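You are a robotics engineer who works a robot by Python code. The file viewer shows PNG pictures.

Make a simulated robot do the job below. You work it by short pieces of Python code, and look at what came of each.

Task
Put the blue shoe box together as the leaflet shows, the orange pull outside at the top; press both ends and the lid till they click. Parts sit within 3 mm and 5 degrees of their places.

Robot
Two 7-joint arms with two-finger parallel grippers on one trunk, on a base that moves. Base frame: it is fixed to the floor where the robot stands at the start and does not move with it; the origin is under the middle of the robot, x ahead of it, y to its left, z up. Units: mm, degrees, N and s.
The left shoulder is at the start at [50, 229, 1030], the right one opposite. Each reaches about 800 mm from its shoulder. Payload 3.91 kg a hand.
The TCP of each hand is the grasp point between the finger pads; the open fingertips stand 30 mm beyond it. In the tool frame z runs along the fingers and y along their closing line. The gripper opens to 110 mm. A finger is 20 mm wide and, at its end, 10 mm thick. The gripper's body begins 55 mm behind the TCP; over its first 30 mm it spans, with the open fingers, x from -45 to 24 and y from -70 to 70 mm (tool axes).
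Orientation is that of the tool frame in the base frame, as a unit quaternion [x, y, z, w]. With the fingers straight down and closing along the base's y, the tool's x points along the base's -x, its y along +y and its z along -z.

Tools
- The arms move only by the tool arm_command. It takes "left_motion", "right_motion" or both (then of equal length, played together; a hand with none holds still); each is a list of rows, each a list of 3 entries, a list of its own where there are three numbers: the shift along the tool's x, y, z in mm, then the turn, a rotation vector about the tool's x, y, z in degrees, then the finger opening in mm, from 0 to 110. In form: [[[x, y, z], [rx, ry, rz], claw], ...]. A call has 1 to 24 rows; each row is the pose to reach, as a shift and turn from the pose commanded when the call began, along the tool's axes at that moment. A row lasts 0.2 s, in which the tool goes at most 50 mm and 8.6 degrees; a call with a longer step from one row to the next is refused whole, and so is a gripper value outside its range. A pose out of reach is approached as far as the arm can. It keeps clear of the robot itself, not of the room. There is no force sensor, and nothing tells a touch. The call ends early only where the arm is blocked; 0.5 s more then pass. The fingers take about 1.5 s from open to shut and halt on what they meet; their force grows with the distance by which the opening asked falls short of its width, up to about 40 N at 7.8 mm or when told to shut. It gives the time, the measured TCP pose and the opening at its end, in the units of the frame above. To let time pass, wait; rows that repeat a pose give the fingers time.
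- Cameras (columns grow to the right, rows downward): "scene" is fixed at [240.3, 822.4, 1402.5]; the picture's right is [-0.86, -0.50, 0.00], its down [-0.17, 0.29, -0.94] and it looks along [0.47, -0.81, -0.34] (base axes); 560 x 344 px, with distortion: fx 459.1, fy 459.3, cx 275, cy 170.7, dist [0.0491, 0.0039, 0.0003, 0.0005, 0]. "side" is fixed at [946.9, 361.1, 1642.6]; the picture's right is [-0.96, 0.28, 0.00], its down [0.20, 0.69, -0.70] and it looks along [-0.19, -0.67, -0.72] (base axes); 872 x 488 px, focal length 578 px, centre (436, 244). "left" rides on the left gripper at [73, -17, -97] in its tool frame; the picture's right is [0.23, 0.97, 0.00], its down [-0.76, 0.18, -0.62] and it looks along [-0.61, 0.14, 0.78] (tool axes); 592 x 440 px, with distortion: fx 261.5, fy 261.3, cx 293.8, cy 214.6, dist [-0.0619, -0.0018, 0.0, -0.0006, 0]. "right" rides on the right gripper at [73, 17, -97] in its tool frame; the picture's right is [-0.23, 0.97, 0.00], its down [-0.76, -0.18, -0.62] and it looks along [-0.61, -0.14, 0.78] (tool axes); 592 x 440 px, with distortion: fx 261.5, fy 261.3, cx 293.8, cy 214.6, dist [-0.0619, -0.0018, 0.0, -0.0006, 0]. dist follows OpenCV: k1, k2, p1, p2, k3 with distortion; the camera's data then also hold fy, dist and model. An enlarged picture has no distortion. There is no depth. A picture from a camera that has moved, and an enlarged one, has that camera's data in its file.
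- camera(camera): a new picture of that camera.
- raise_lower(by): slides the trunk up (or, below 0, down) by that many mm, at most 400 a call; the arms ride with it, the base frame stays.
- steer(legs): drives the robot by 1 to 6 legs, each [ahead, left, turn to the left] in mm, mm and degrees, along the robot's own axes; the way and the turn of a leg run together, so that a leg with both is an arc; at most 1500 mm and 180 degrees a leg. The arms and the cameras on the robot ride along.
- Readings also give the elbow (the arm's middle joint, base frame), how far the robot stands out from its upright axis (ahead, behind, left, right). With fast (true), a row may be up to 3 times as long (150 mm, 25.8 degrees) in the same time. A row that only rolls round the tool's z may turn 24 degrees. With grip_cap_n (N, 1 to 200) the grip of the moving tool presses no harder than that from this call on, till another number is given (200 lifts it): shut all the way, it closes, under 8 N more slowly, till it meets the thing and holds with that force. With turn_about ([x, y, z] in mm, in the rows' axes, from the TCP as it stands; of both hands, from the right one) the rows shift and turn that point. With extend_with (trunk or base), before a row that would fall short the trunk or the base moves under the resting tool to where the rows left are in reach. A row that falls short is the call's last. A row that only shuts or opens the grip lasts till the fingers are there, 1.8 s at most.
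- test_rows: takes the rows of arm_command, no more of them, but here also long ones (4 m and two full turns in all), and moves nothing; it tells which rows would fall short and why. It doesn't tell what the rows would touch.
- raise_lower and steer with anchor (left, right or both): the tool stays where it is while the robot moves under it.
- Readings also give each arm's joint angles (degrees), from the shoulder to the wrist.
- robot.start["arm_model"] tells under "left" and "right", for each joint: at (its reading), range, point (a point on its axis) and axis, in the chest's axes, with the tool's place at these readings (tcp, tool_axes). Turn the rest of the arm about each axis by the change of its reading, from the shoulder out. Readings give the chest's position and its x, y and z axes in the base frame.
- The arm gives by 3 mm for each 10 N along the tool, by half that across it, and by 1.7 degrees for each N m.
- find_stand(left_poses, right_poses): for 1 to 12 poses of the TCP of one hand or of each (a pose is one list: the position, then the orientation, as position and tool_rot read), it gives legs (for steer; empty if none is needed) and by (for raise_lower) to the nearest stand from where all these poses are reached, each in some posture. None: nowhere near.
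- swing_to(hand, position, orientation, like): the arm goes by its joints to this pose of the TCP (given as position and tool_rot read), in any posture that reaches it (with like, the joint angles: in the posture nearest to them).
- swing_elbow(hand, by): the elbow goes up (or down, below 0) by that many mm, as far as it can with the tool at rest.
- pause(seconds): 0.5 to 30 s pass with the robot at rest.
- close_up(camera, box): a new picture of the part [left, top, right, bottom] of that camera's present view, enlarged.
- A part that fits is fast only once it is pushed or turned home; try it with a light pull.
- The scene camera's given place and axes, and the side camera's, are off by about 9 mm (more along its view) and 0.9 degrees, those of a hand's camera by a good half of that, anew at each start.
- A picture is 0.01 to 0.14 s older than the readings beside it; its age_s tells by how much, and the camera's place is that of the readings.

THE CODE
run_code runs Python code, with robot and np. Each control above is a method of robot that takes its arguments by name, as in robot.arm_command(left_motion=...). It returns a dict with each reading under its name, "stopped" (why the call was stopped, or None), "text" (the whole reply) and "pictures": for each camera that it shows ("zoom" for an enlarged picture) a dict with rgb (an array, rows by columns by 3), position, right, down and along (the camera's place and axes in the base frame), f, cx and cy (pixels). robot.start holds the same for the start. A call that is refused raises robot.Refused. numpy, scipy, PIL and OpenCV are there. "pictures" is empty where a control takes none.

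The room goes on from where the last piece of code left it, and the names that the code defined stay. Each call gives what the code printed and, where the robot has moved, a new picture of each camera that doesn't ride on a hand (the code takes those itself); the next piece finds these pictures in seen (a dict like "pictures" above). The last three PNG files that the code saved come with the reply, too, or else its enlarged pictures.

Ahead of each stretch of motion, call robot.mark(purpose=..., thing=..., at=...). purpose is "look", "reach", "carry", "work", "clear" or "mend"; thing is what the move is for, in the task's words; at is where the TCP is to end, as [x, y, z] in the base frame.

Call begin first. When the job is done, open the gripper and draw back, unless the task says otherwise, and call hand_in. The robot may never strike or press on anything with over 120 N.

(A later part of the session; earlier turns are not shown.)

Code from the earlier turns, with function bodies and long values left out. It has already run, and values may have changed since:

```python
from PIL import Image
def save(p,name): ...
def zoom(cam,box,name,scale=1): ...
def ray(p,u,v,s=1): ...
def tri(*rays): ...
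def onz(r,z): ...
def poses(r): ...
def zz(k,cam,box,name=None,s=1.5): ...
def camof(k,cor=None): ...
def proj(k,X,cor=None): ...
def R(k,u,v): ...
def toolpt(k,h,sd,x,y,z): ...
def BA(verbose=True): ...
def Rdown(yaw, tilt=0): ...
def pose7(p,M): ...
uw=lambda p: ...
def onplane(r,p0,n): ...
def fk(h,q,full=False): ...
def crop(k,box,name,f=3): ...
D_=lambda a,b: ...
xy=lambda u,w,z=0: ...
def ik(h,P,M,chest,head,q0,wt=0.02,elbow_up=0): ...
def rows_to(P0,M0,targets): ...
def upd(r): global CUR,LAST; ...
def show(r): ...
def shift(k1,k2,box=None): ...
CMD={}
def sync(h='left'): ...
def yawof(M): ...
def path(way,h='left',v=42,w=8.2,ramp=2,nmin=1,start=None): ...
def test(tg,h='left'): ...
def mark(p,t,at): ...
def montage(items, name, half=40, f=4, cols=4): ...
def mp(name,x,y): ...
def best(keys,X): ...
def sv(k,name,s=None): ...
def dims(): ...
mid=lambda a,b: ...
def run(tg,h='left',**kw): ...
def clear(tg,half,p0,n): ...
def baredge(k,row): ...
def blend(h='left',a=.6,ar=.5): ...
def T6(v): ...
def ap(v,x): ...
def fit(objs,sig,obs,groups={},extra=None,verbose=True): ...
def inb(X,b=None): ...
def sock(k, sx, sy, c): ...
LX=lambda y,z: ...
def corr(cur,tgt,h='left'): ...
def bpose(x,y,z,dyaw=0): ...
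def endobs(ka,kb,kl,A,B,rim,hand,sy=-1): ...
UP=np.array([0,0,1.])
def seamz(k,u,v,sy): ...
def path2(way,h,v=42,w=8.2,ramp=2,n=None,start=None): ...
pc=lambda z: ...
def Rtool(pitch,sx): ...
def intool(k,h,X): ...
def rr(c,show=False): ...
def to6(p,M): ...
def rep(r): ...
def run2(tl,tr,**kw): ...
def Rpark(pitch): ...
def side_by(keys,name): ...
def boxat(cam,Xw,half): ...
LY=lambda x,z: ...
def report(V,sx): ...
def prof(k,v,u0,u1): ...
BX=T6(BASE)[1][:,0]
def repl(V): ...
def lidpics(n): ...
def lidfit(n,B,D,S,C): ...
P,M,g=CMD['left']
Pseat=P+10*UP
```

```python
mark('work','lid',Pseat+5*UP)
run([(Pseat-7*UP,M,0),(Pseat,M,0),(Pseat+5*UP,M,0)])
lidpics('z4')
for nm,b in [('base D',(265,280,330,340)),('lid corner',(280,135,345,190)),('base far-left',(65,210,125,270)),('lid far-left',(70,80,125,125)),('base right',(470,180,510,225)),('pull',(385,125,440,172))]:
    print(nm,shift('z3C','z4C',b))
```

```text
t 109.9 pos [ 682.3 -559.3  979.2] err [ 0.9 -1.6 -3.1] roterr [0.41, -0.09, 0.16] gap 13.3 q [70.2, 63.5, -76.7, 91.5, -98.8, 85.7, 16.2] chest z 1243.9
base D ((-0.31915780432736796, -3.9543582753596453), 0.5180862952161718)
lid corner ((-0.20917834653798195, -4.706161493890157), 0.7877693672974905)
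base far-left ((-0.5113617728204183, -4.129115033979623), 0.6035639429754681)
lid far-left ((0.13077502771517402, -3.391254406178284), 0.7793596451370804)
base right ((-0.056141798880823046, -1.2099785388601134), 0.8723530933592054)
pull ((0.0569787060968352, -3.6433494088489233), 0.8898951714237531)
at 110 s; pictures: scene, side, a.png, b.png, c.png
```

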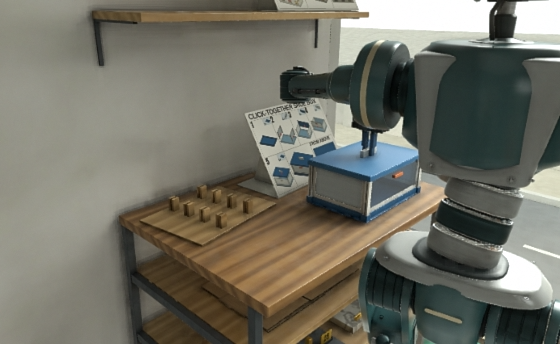

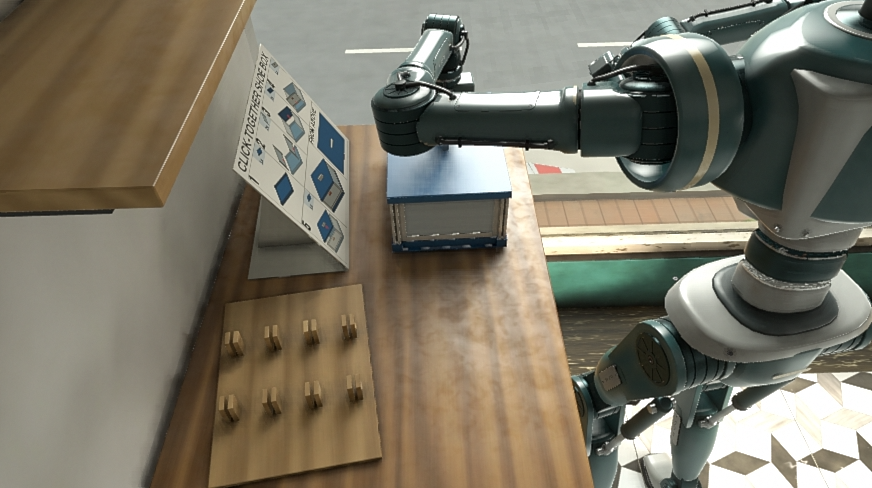

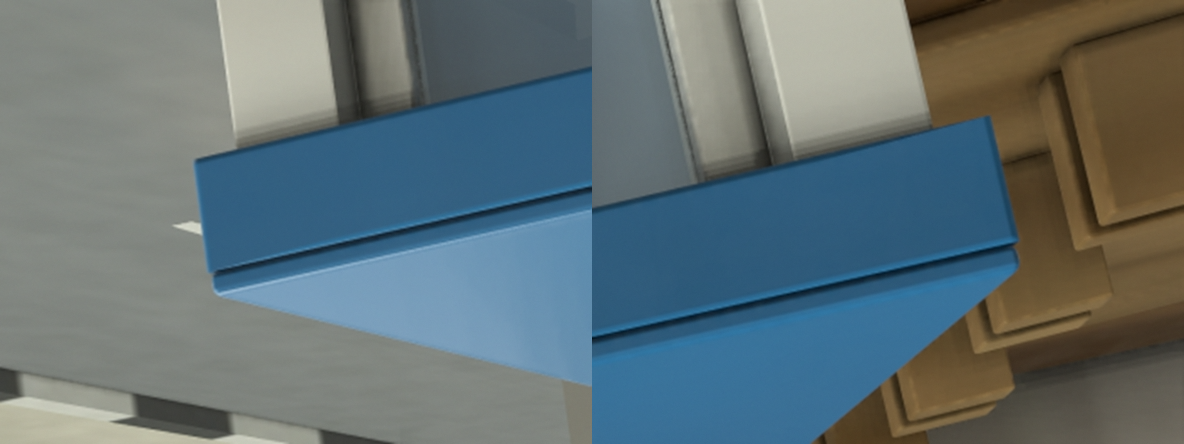

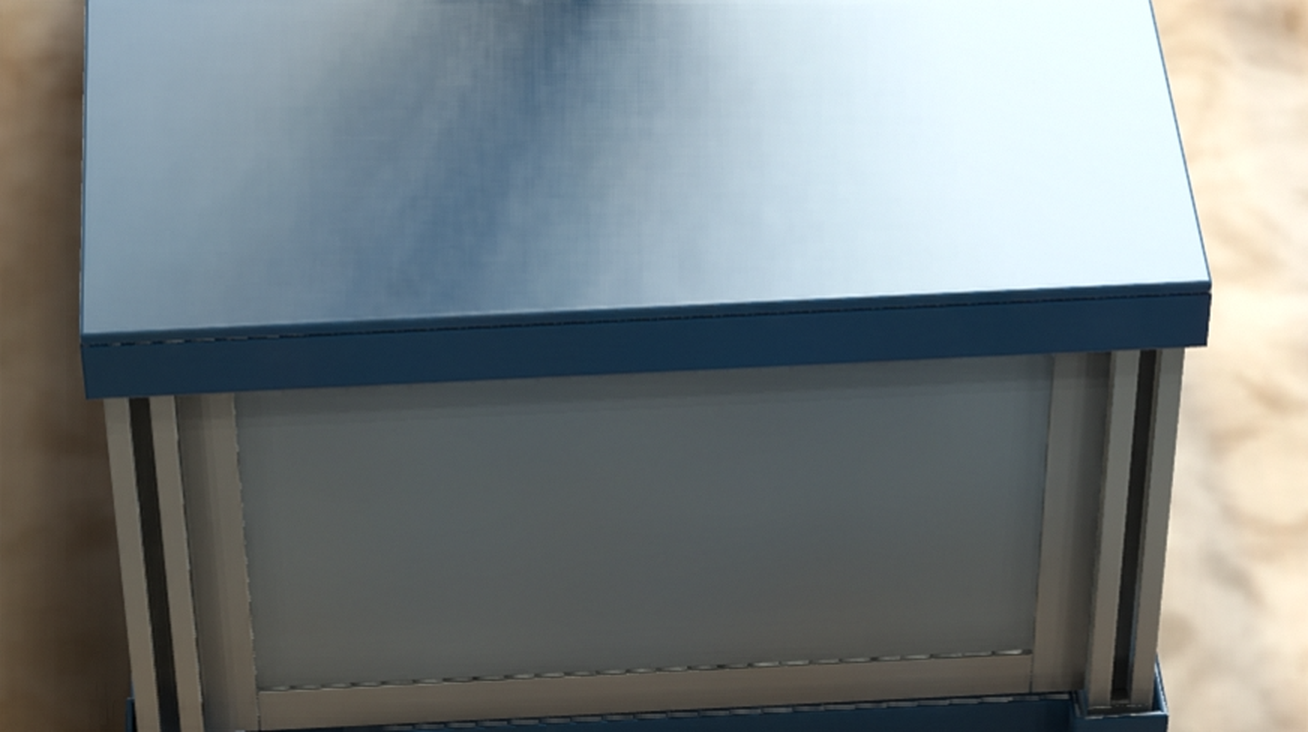

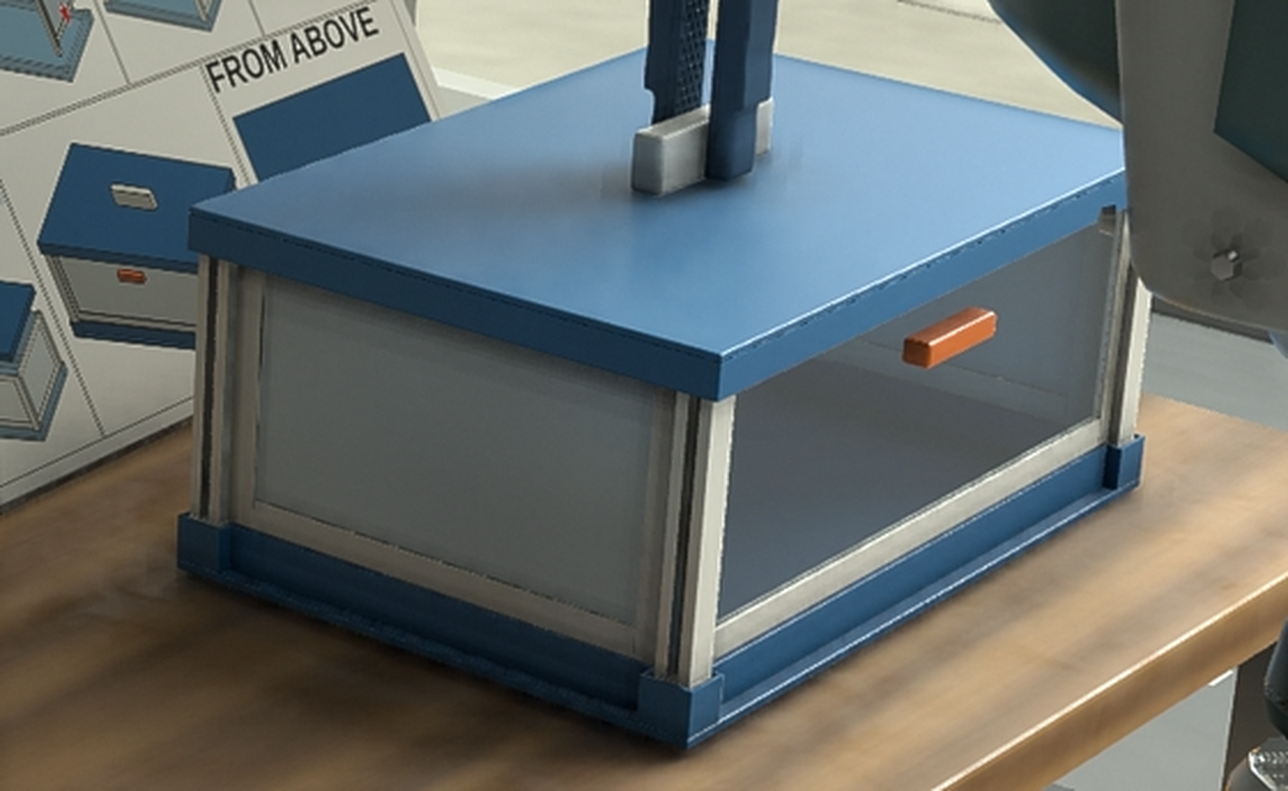

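```python
Pd=Pseat-2*UP
print([ (j['range']) for j in robot.start['arm_model']['left']['joints']] if 'joints' in robot.start['arm_model']['left'] else robot.start['arm_model']['left'].keys())
for dz,dx in [(90,0),(110,-30),(120,-60)]:
    way=path([(Pd+35*UP,M,70),(Pd+dz*UP+dx*BX,M,110)],start=(Pd,M,40))
    print(dz,dx,len(way),test([(Pd,M,0),(Pd,M,40)]+way)[:500])
```

```text
dict_keys(['at', 'range', 'point', 'axis', 'slides', 'tcp', 'tool_axes'])
90 0 5 every row is in reach
110 -30 5 every row is in reach
120 -60 6 every row is in reach
at 110 s; pictures: scene, side
```

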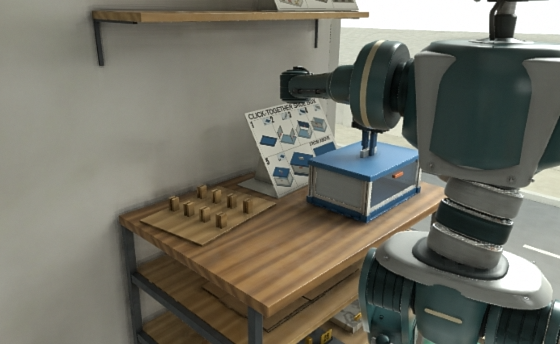

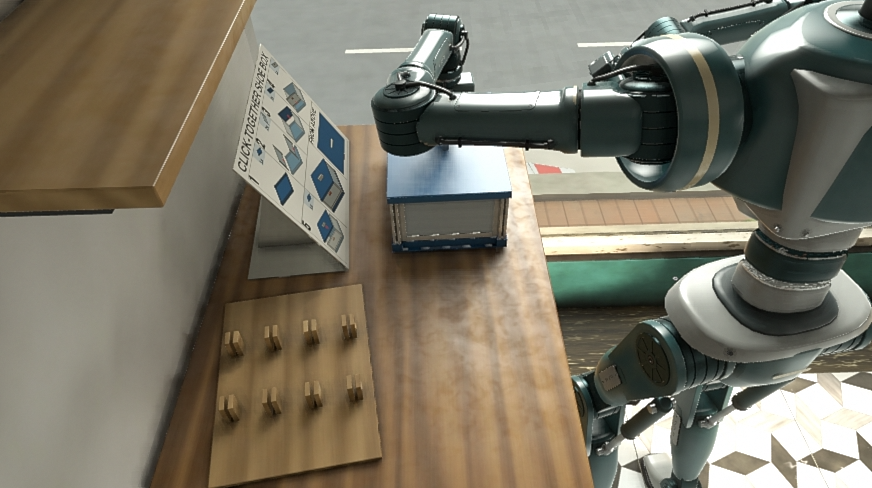

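```python
mark('carry','shoe box',Pd)
run([(Pd+2*UP,M,0),(Pd,M,0)])
Pend=Pd+100*UP-20*BX
way=path([(Pd+35*UP,M,85),(Pend,M,110)],start=(Pd,M,40))
Pr,Mr,_=CMD['right']
mark('clear','lid',Pend)
tl=[(Pd,M,40)]+way
tr=[(Pr,Mr,40)]+[(Pr,Mr,w[2]) for w in way]
run2(tl,tr)
lidpics('fin')
for nm,b in [('base D',(265,280,330,340)),('lid corner',(280,135,345,190)),('base far-left',(65,210,125,270)),('lid far-left',(70,80,125,125)),('base right',(470,180,510,225)),('pull',(385,125,440,172))]:
    print(nm,shift('z3C','finC',b))
```

```text
t 110.5 pos [ 681.9 -559.   976.7] err [ 0.5 -1.3  1.4] roterr [0.0, -0.12, 0.16] gap 13.3 q [69.8, 63.3, -76.7, 91.2, -99.1, 85.1, 16.2] chest z 1244.3
left t 112.7 uw [ 782.1 -369.9 1075.1] err [ 2.4 -1.2 -0.2] roterr [-0.16, -0.1, 0.16] gap 109.8 q [80.1, 63.5, -73.5, 96.1, -93.8, 97.6, 20.7]
right t 112.7 uw [ 547.  -368.4 1015.5] err [-0.3  0.5  1.4] roterr [0.07, 0.2, -0.12] gap 109.6 q [78.7, 17.1, -95.8, 101.6, 67.5, -36.8, 13.8]
base D ((0.21584181839914862, -0.8855234510454295), 0.7997643126381768)
lid corner ((-0.3085928502571349, -0.8494707215318833), 0.8217226046103018)
base far-left ((0.060618425198267545, -0.9579073638927333), 0.9106366271442837)
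lid far-left ((0.09063080923014155, -0.12696839184897968), 0.9420499575579608)
base right ((-0.5061551374749982, -0.19778745779884233), 0.9974239378505283)
pull ((-0.2793791912876209, -1.096884216040504), 0.8780570776926147)
at 113 s; pictures: scene, side, a.png, b.png, c.png
```

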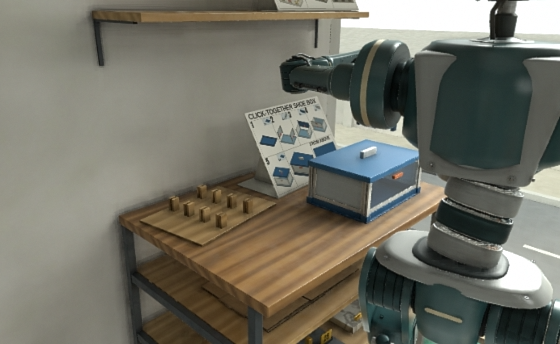

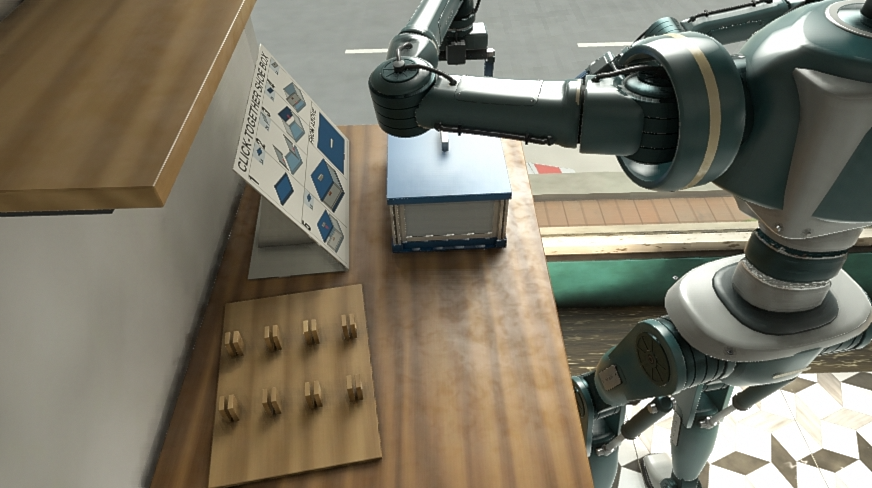

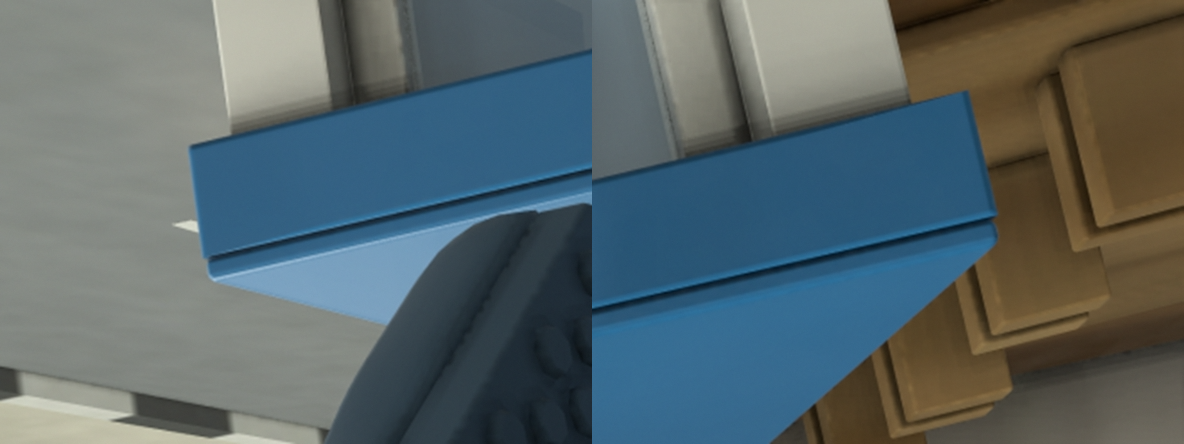

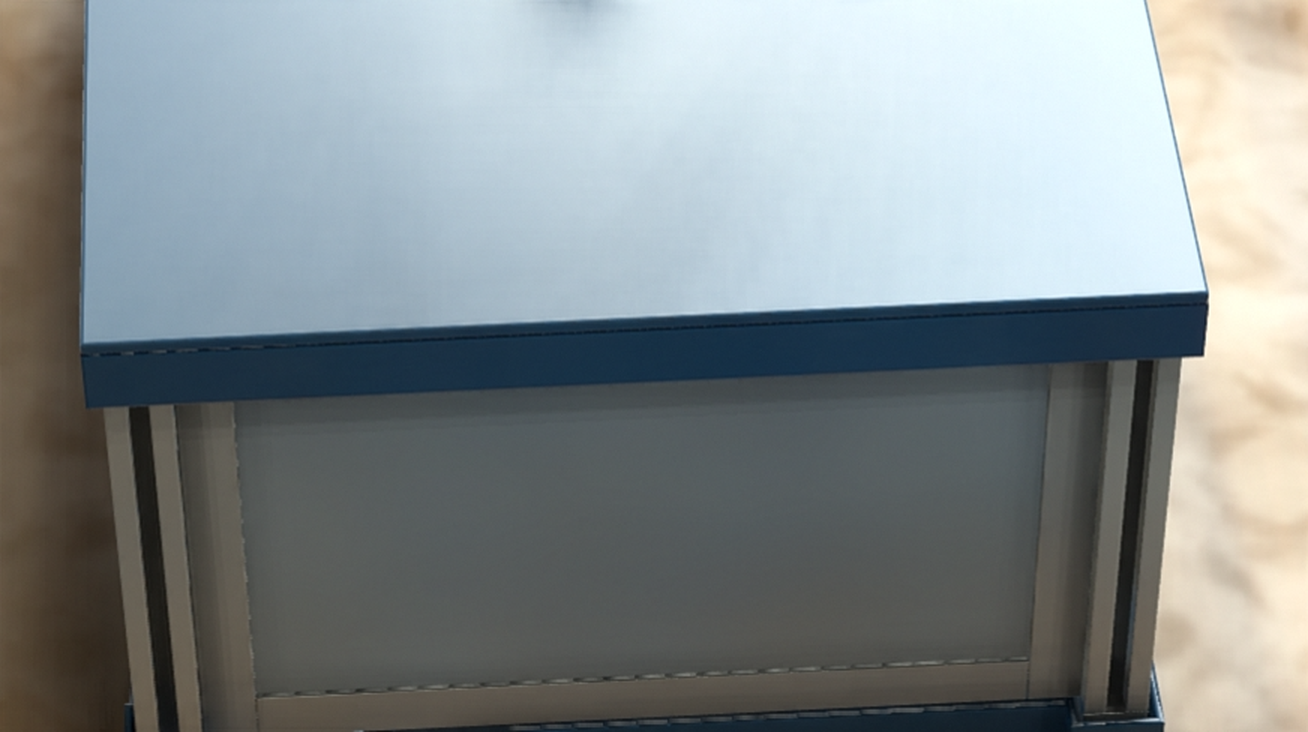

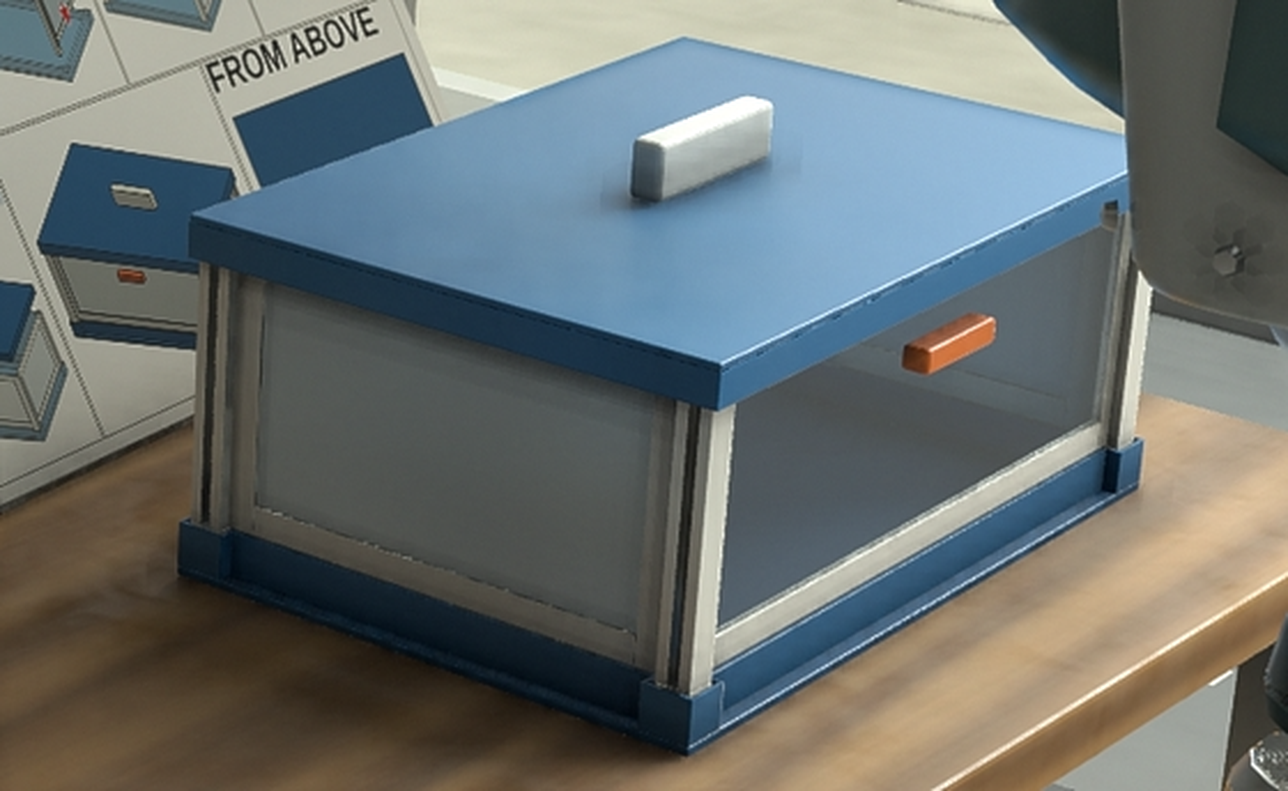

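```python
Vf=lidfit('fin',[(190,146),(203,257)],[(377,91),(405,216)],[(86,408),(1204,356),(81,346),(1208,293)],[(190,258),(190,215),(718,410),(720,363),(500,103),(800,62),(1100,129)])
for c,n in [('right','a.png'),('left','b.png')]:
    p=robot.camera(camera=c)['pictures'][c]; Image.fromarray(p['rgb']).resize((1184,880),Image.LANCZOS).save(n)
zz('finall','scene',[110,90,450,300],'c.png',2.3)
```

```text
base [681.84, -558.74, 820.8, 0.0, 0.0, -13.14] +- [0.42, 0.44, 0.01, 0.0, 0.0, 0.06]
l [682.25, -560.03, 926.92, 0.09, -0.09, -13.19] +- [0.48, 0.47, 0.19, 0.05, 0.07, 0.09]
groups [0.12, -0.04, 0.01, 0.13, 0.16, -0.75, -0.01, -0.01, 0.16, 0.04, 0.17, -0.0, 0.05, 0.01, 0.31, -0.18, 0.18, -0.76] big [('base', 'vB', 231, 178, [0.4, -0.4]), ('base', 'vS', 238, 373, [-0.41, -0.35]), ('base', 'vC', 657, 521, [0.43, 0.43]), ('base', 'vC', 89, 699, [0.26, -1.52]), ('base', 'vC', 1241, 599, [0.21, -2.63]), ('l', 'finB', 190, 146, [-0.45, 0.91]), ('l', 'finD', 377, 91, [-0.01, 0.94]), ('l', 'finS', 1208, 293, [0.25, 0.46]), ('l', 'finC', 190, 258, [-0.74, -0.59]), ('l', 'finC', 720, 363, [0.22, 0.8])]
(1, -1) [  0.5  -1.3 -14. ]
(-1, -1) [  0.5  -1.1 -14.3]
(1, 1) [  0.8  -1.3 -13.4]
(-1, 1) [  0.8  -1.1 -13.8]
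at 113 s; pictures: a.png, b.png, c.png
```

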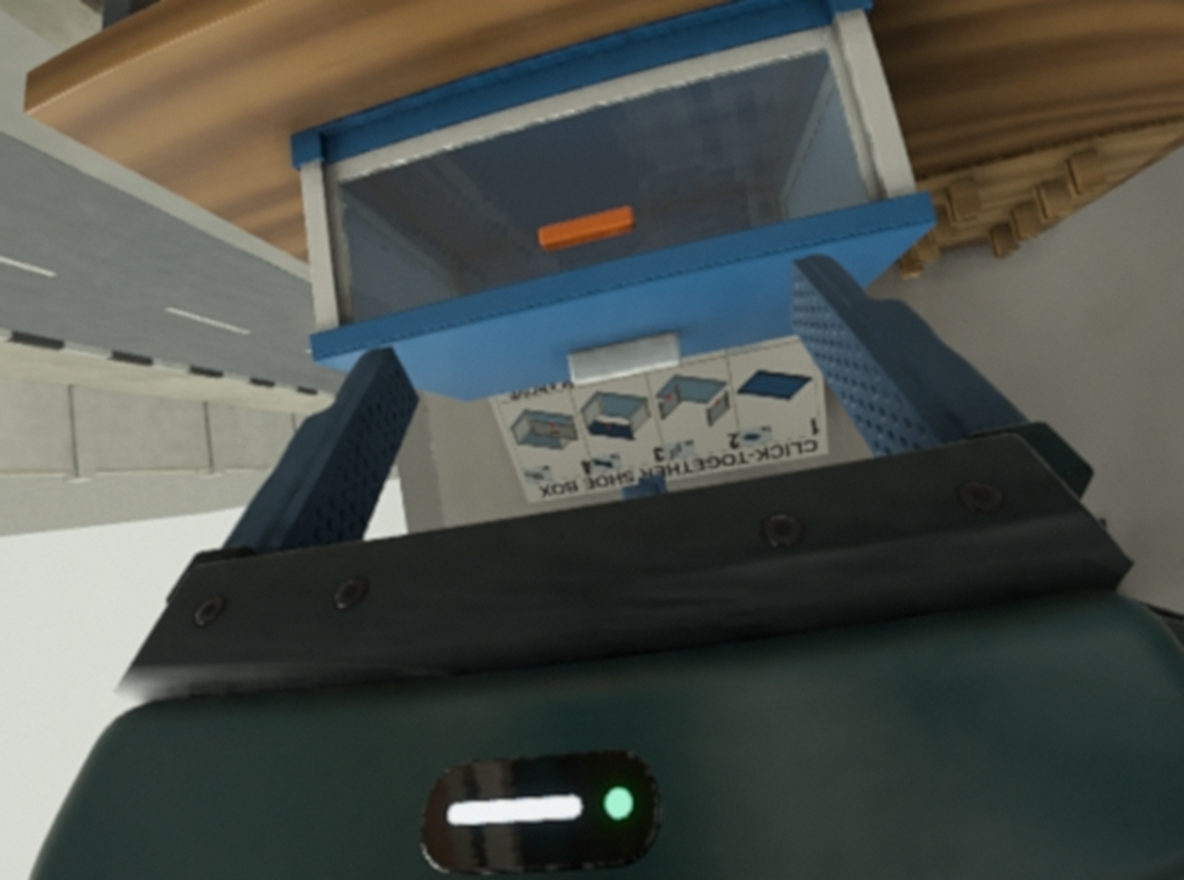

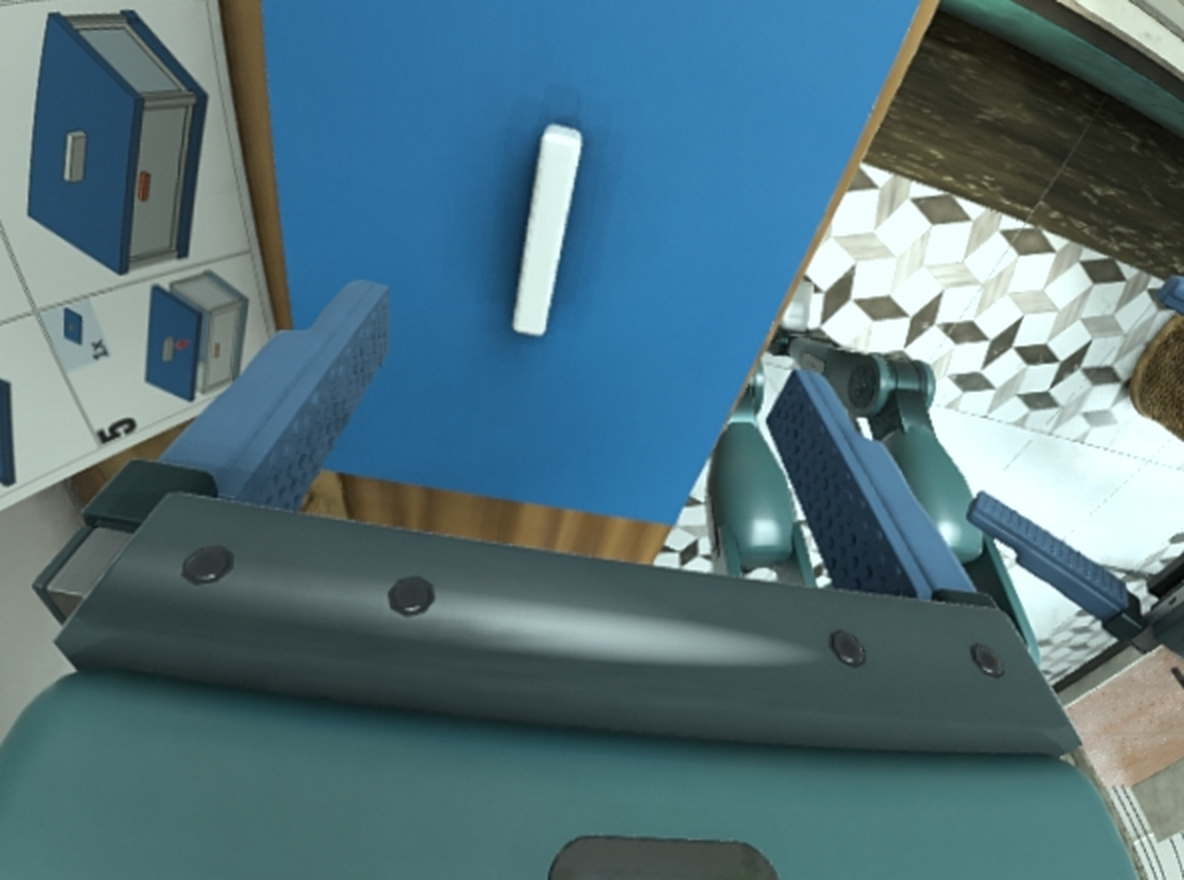

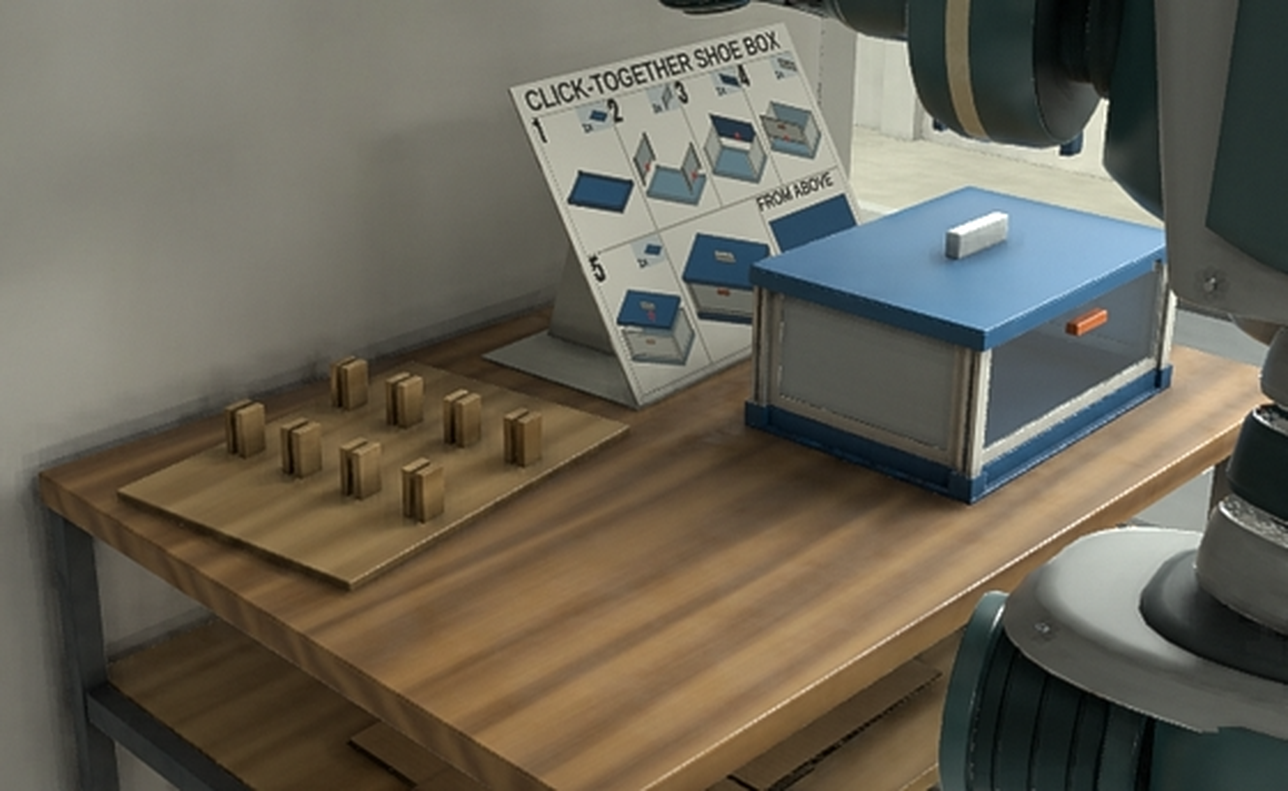

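Request:
hand_in()

```text
Handed in.
```

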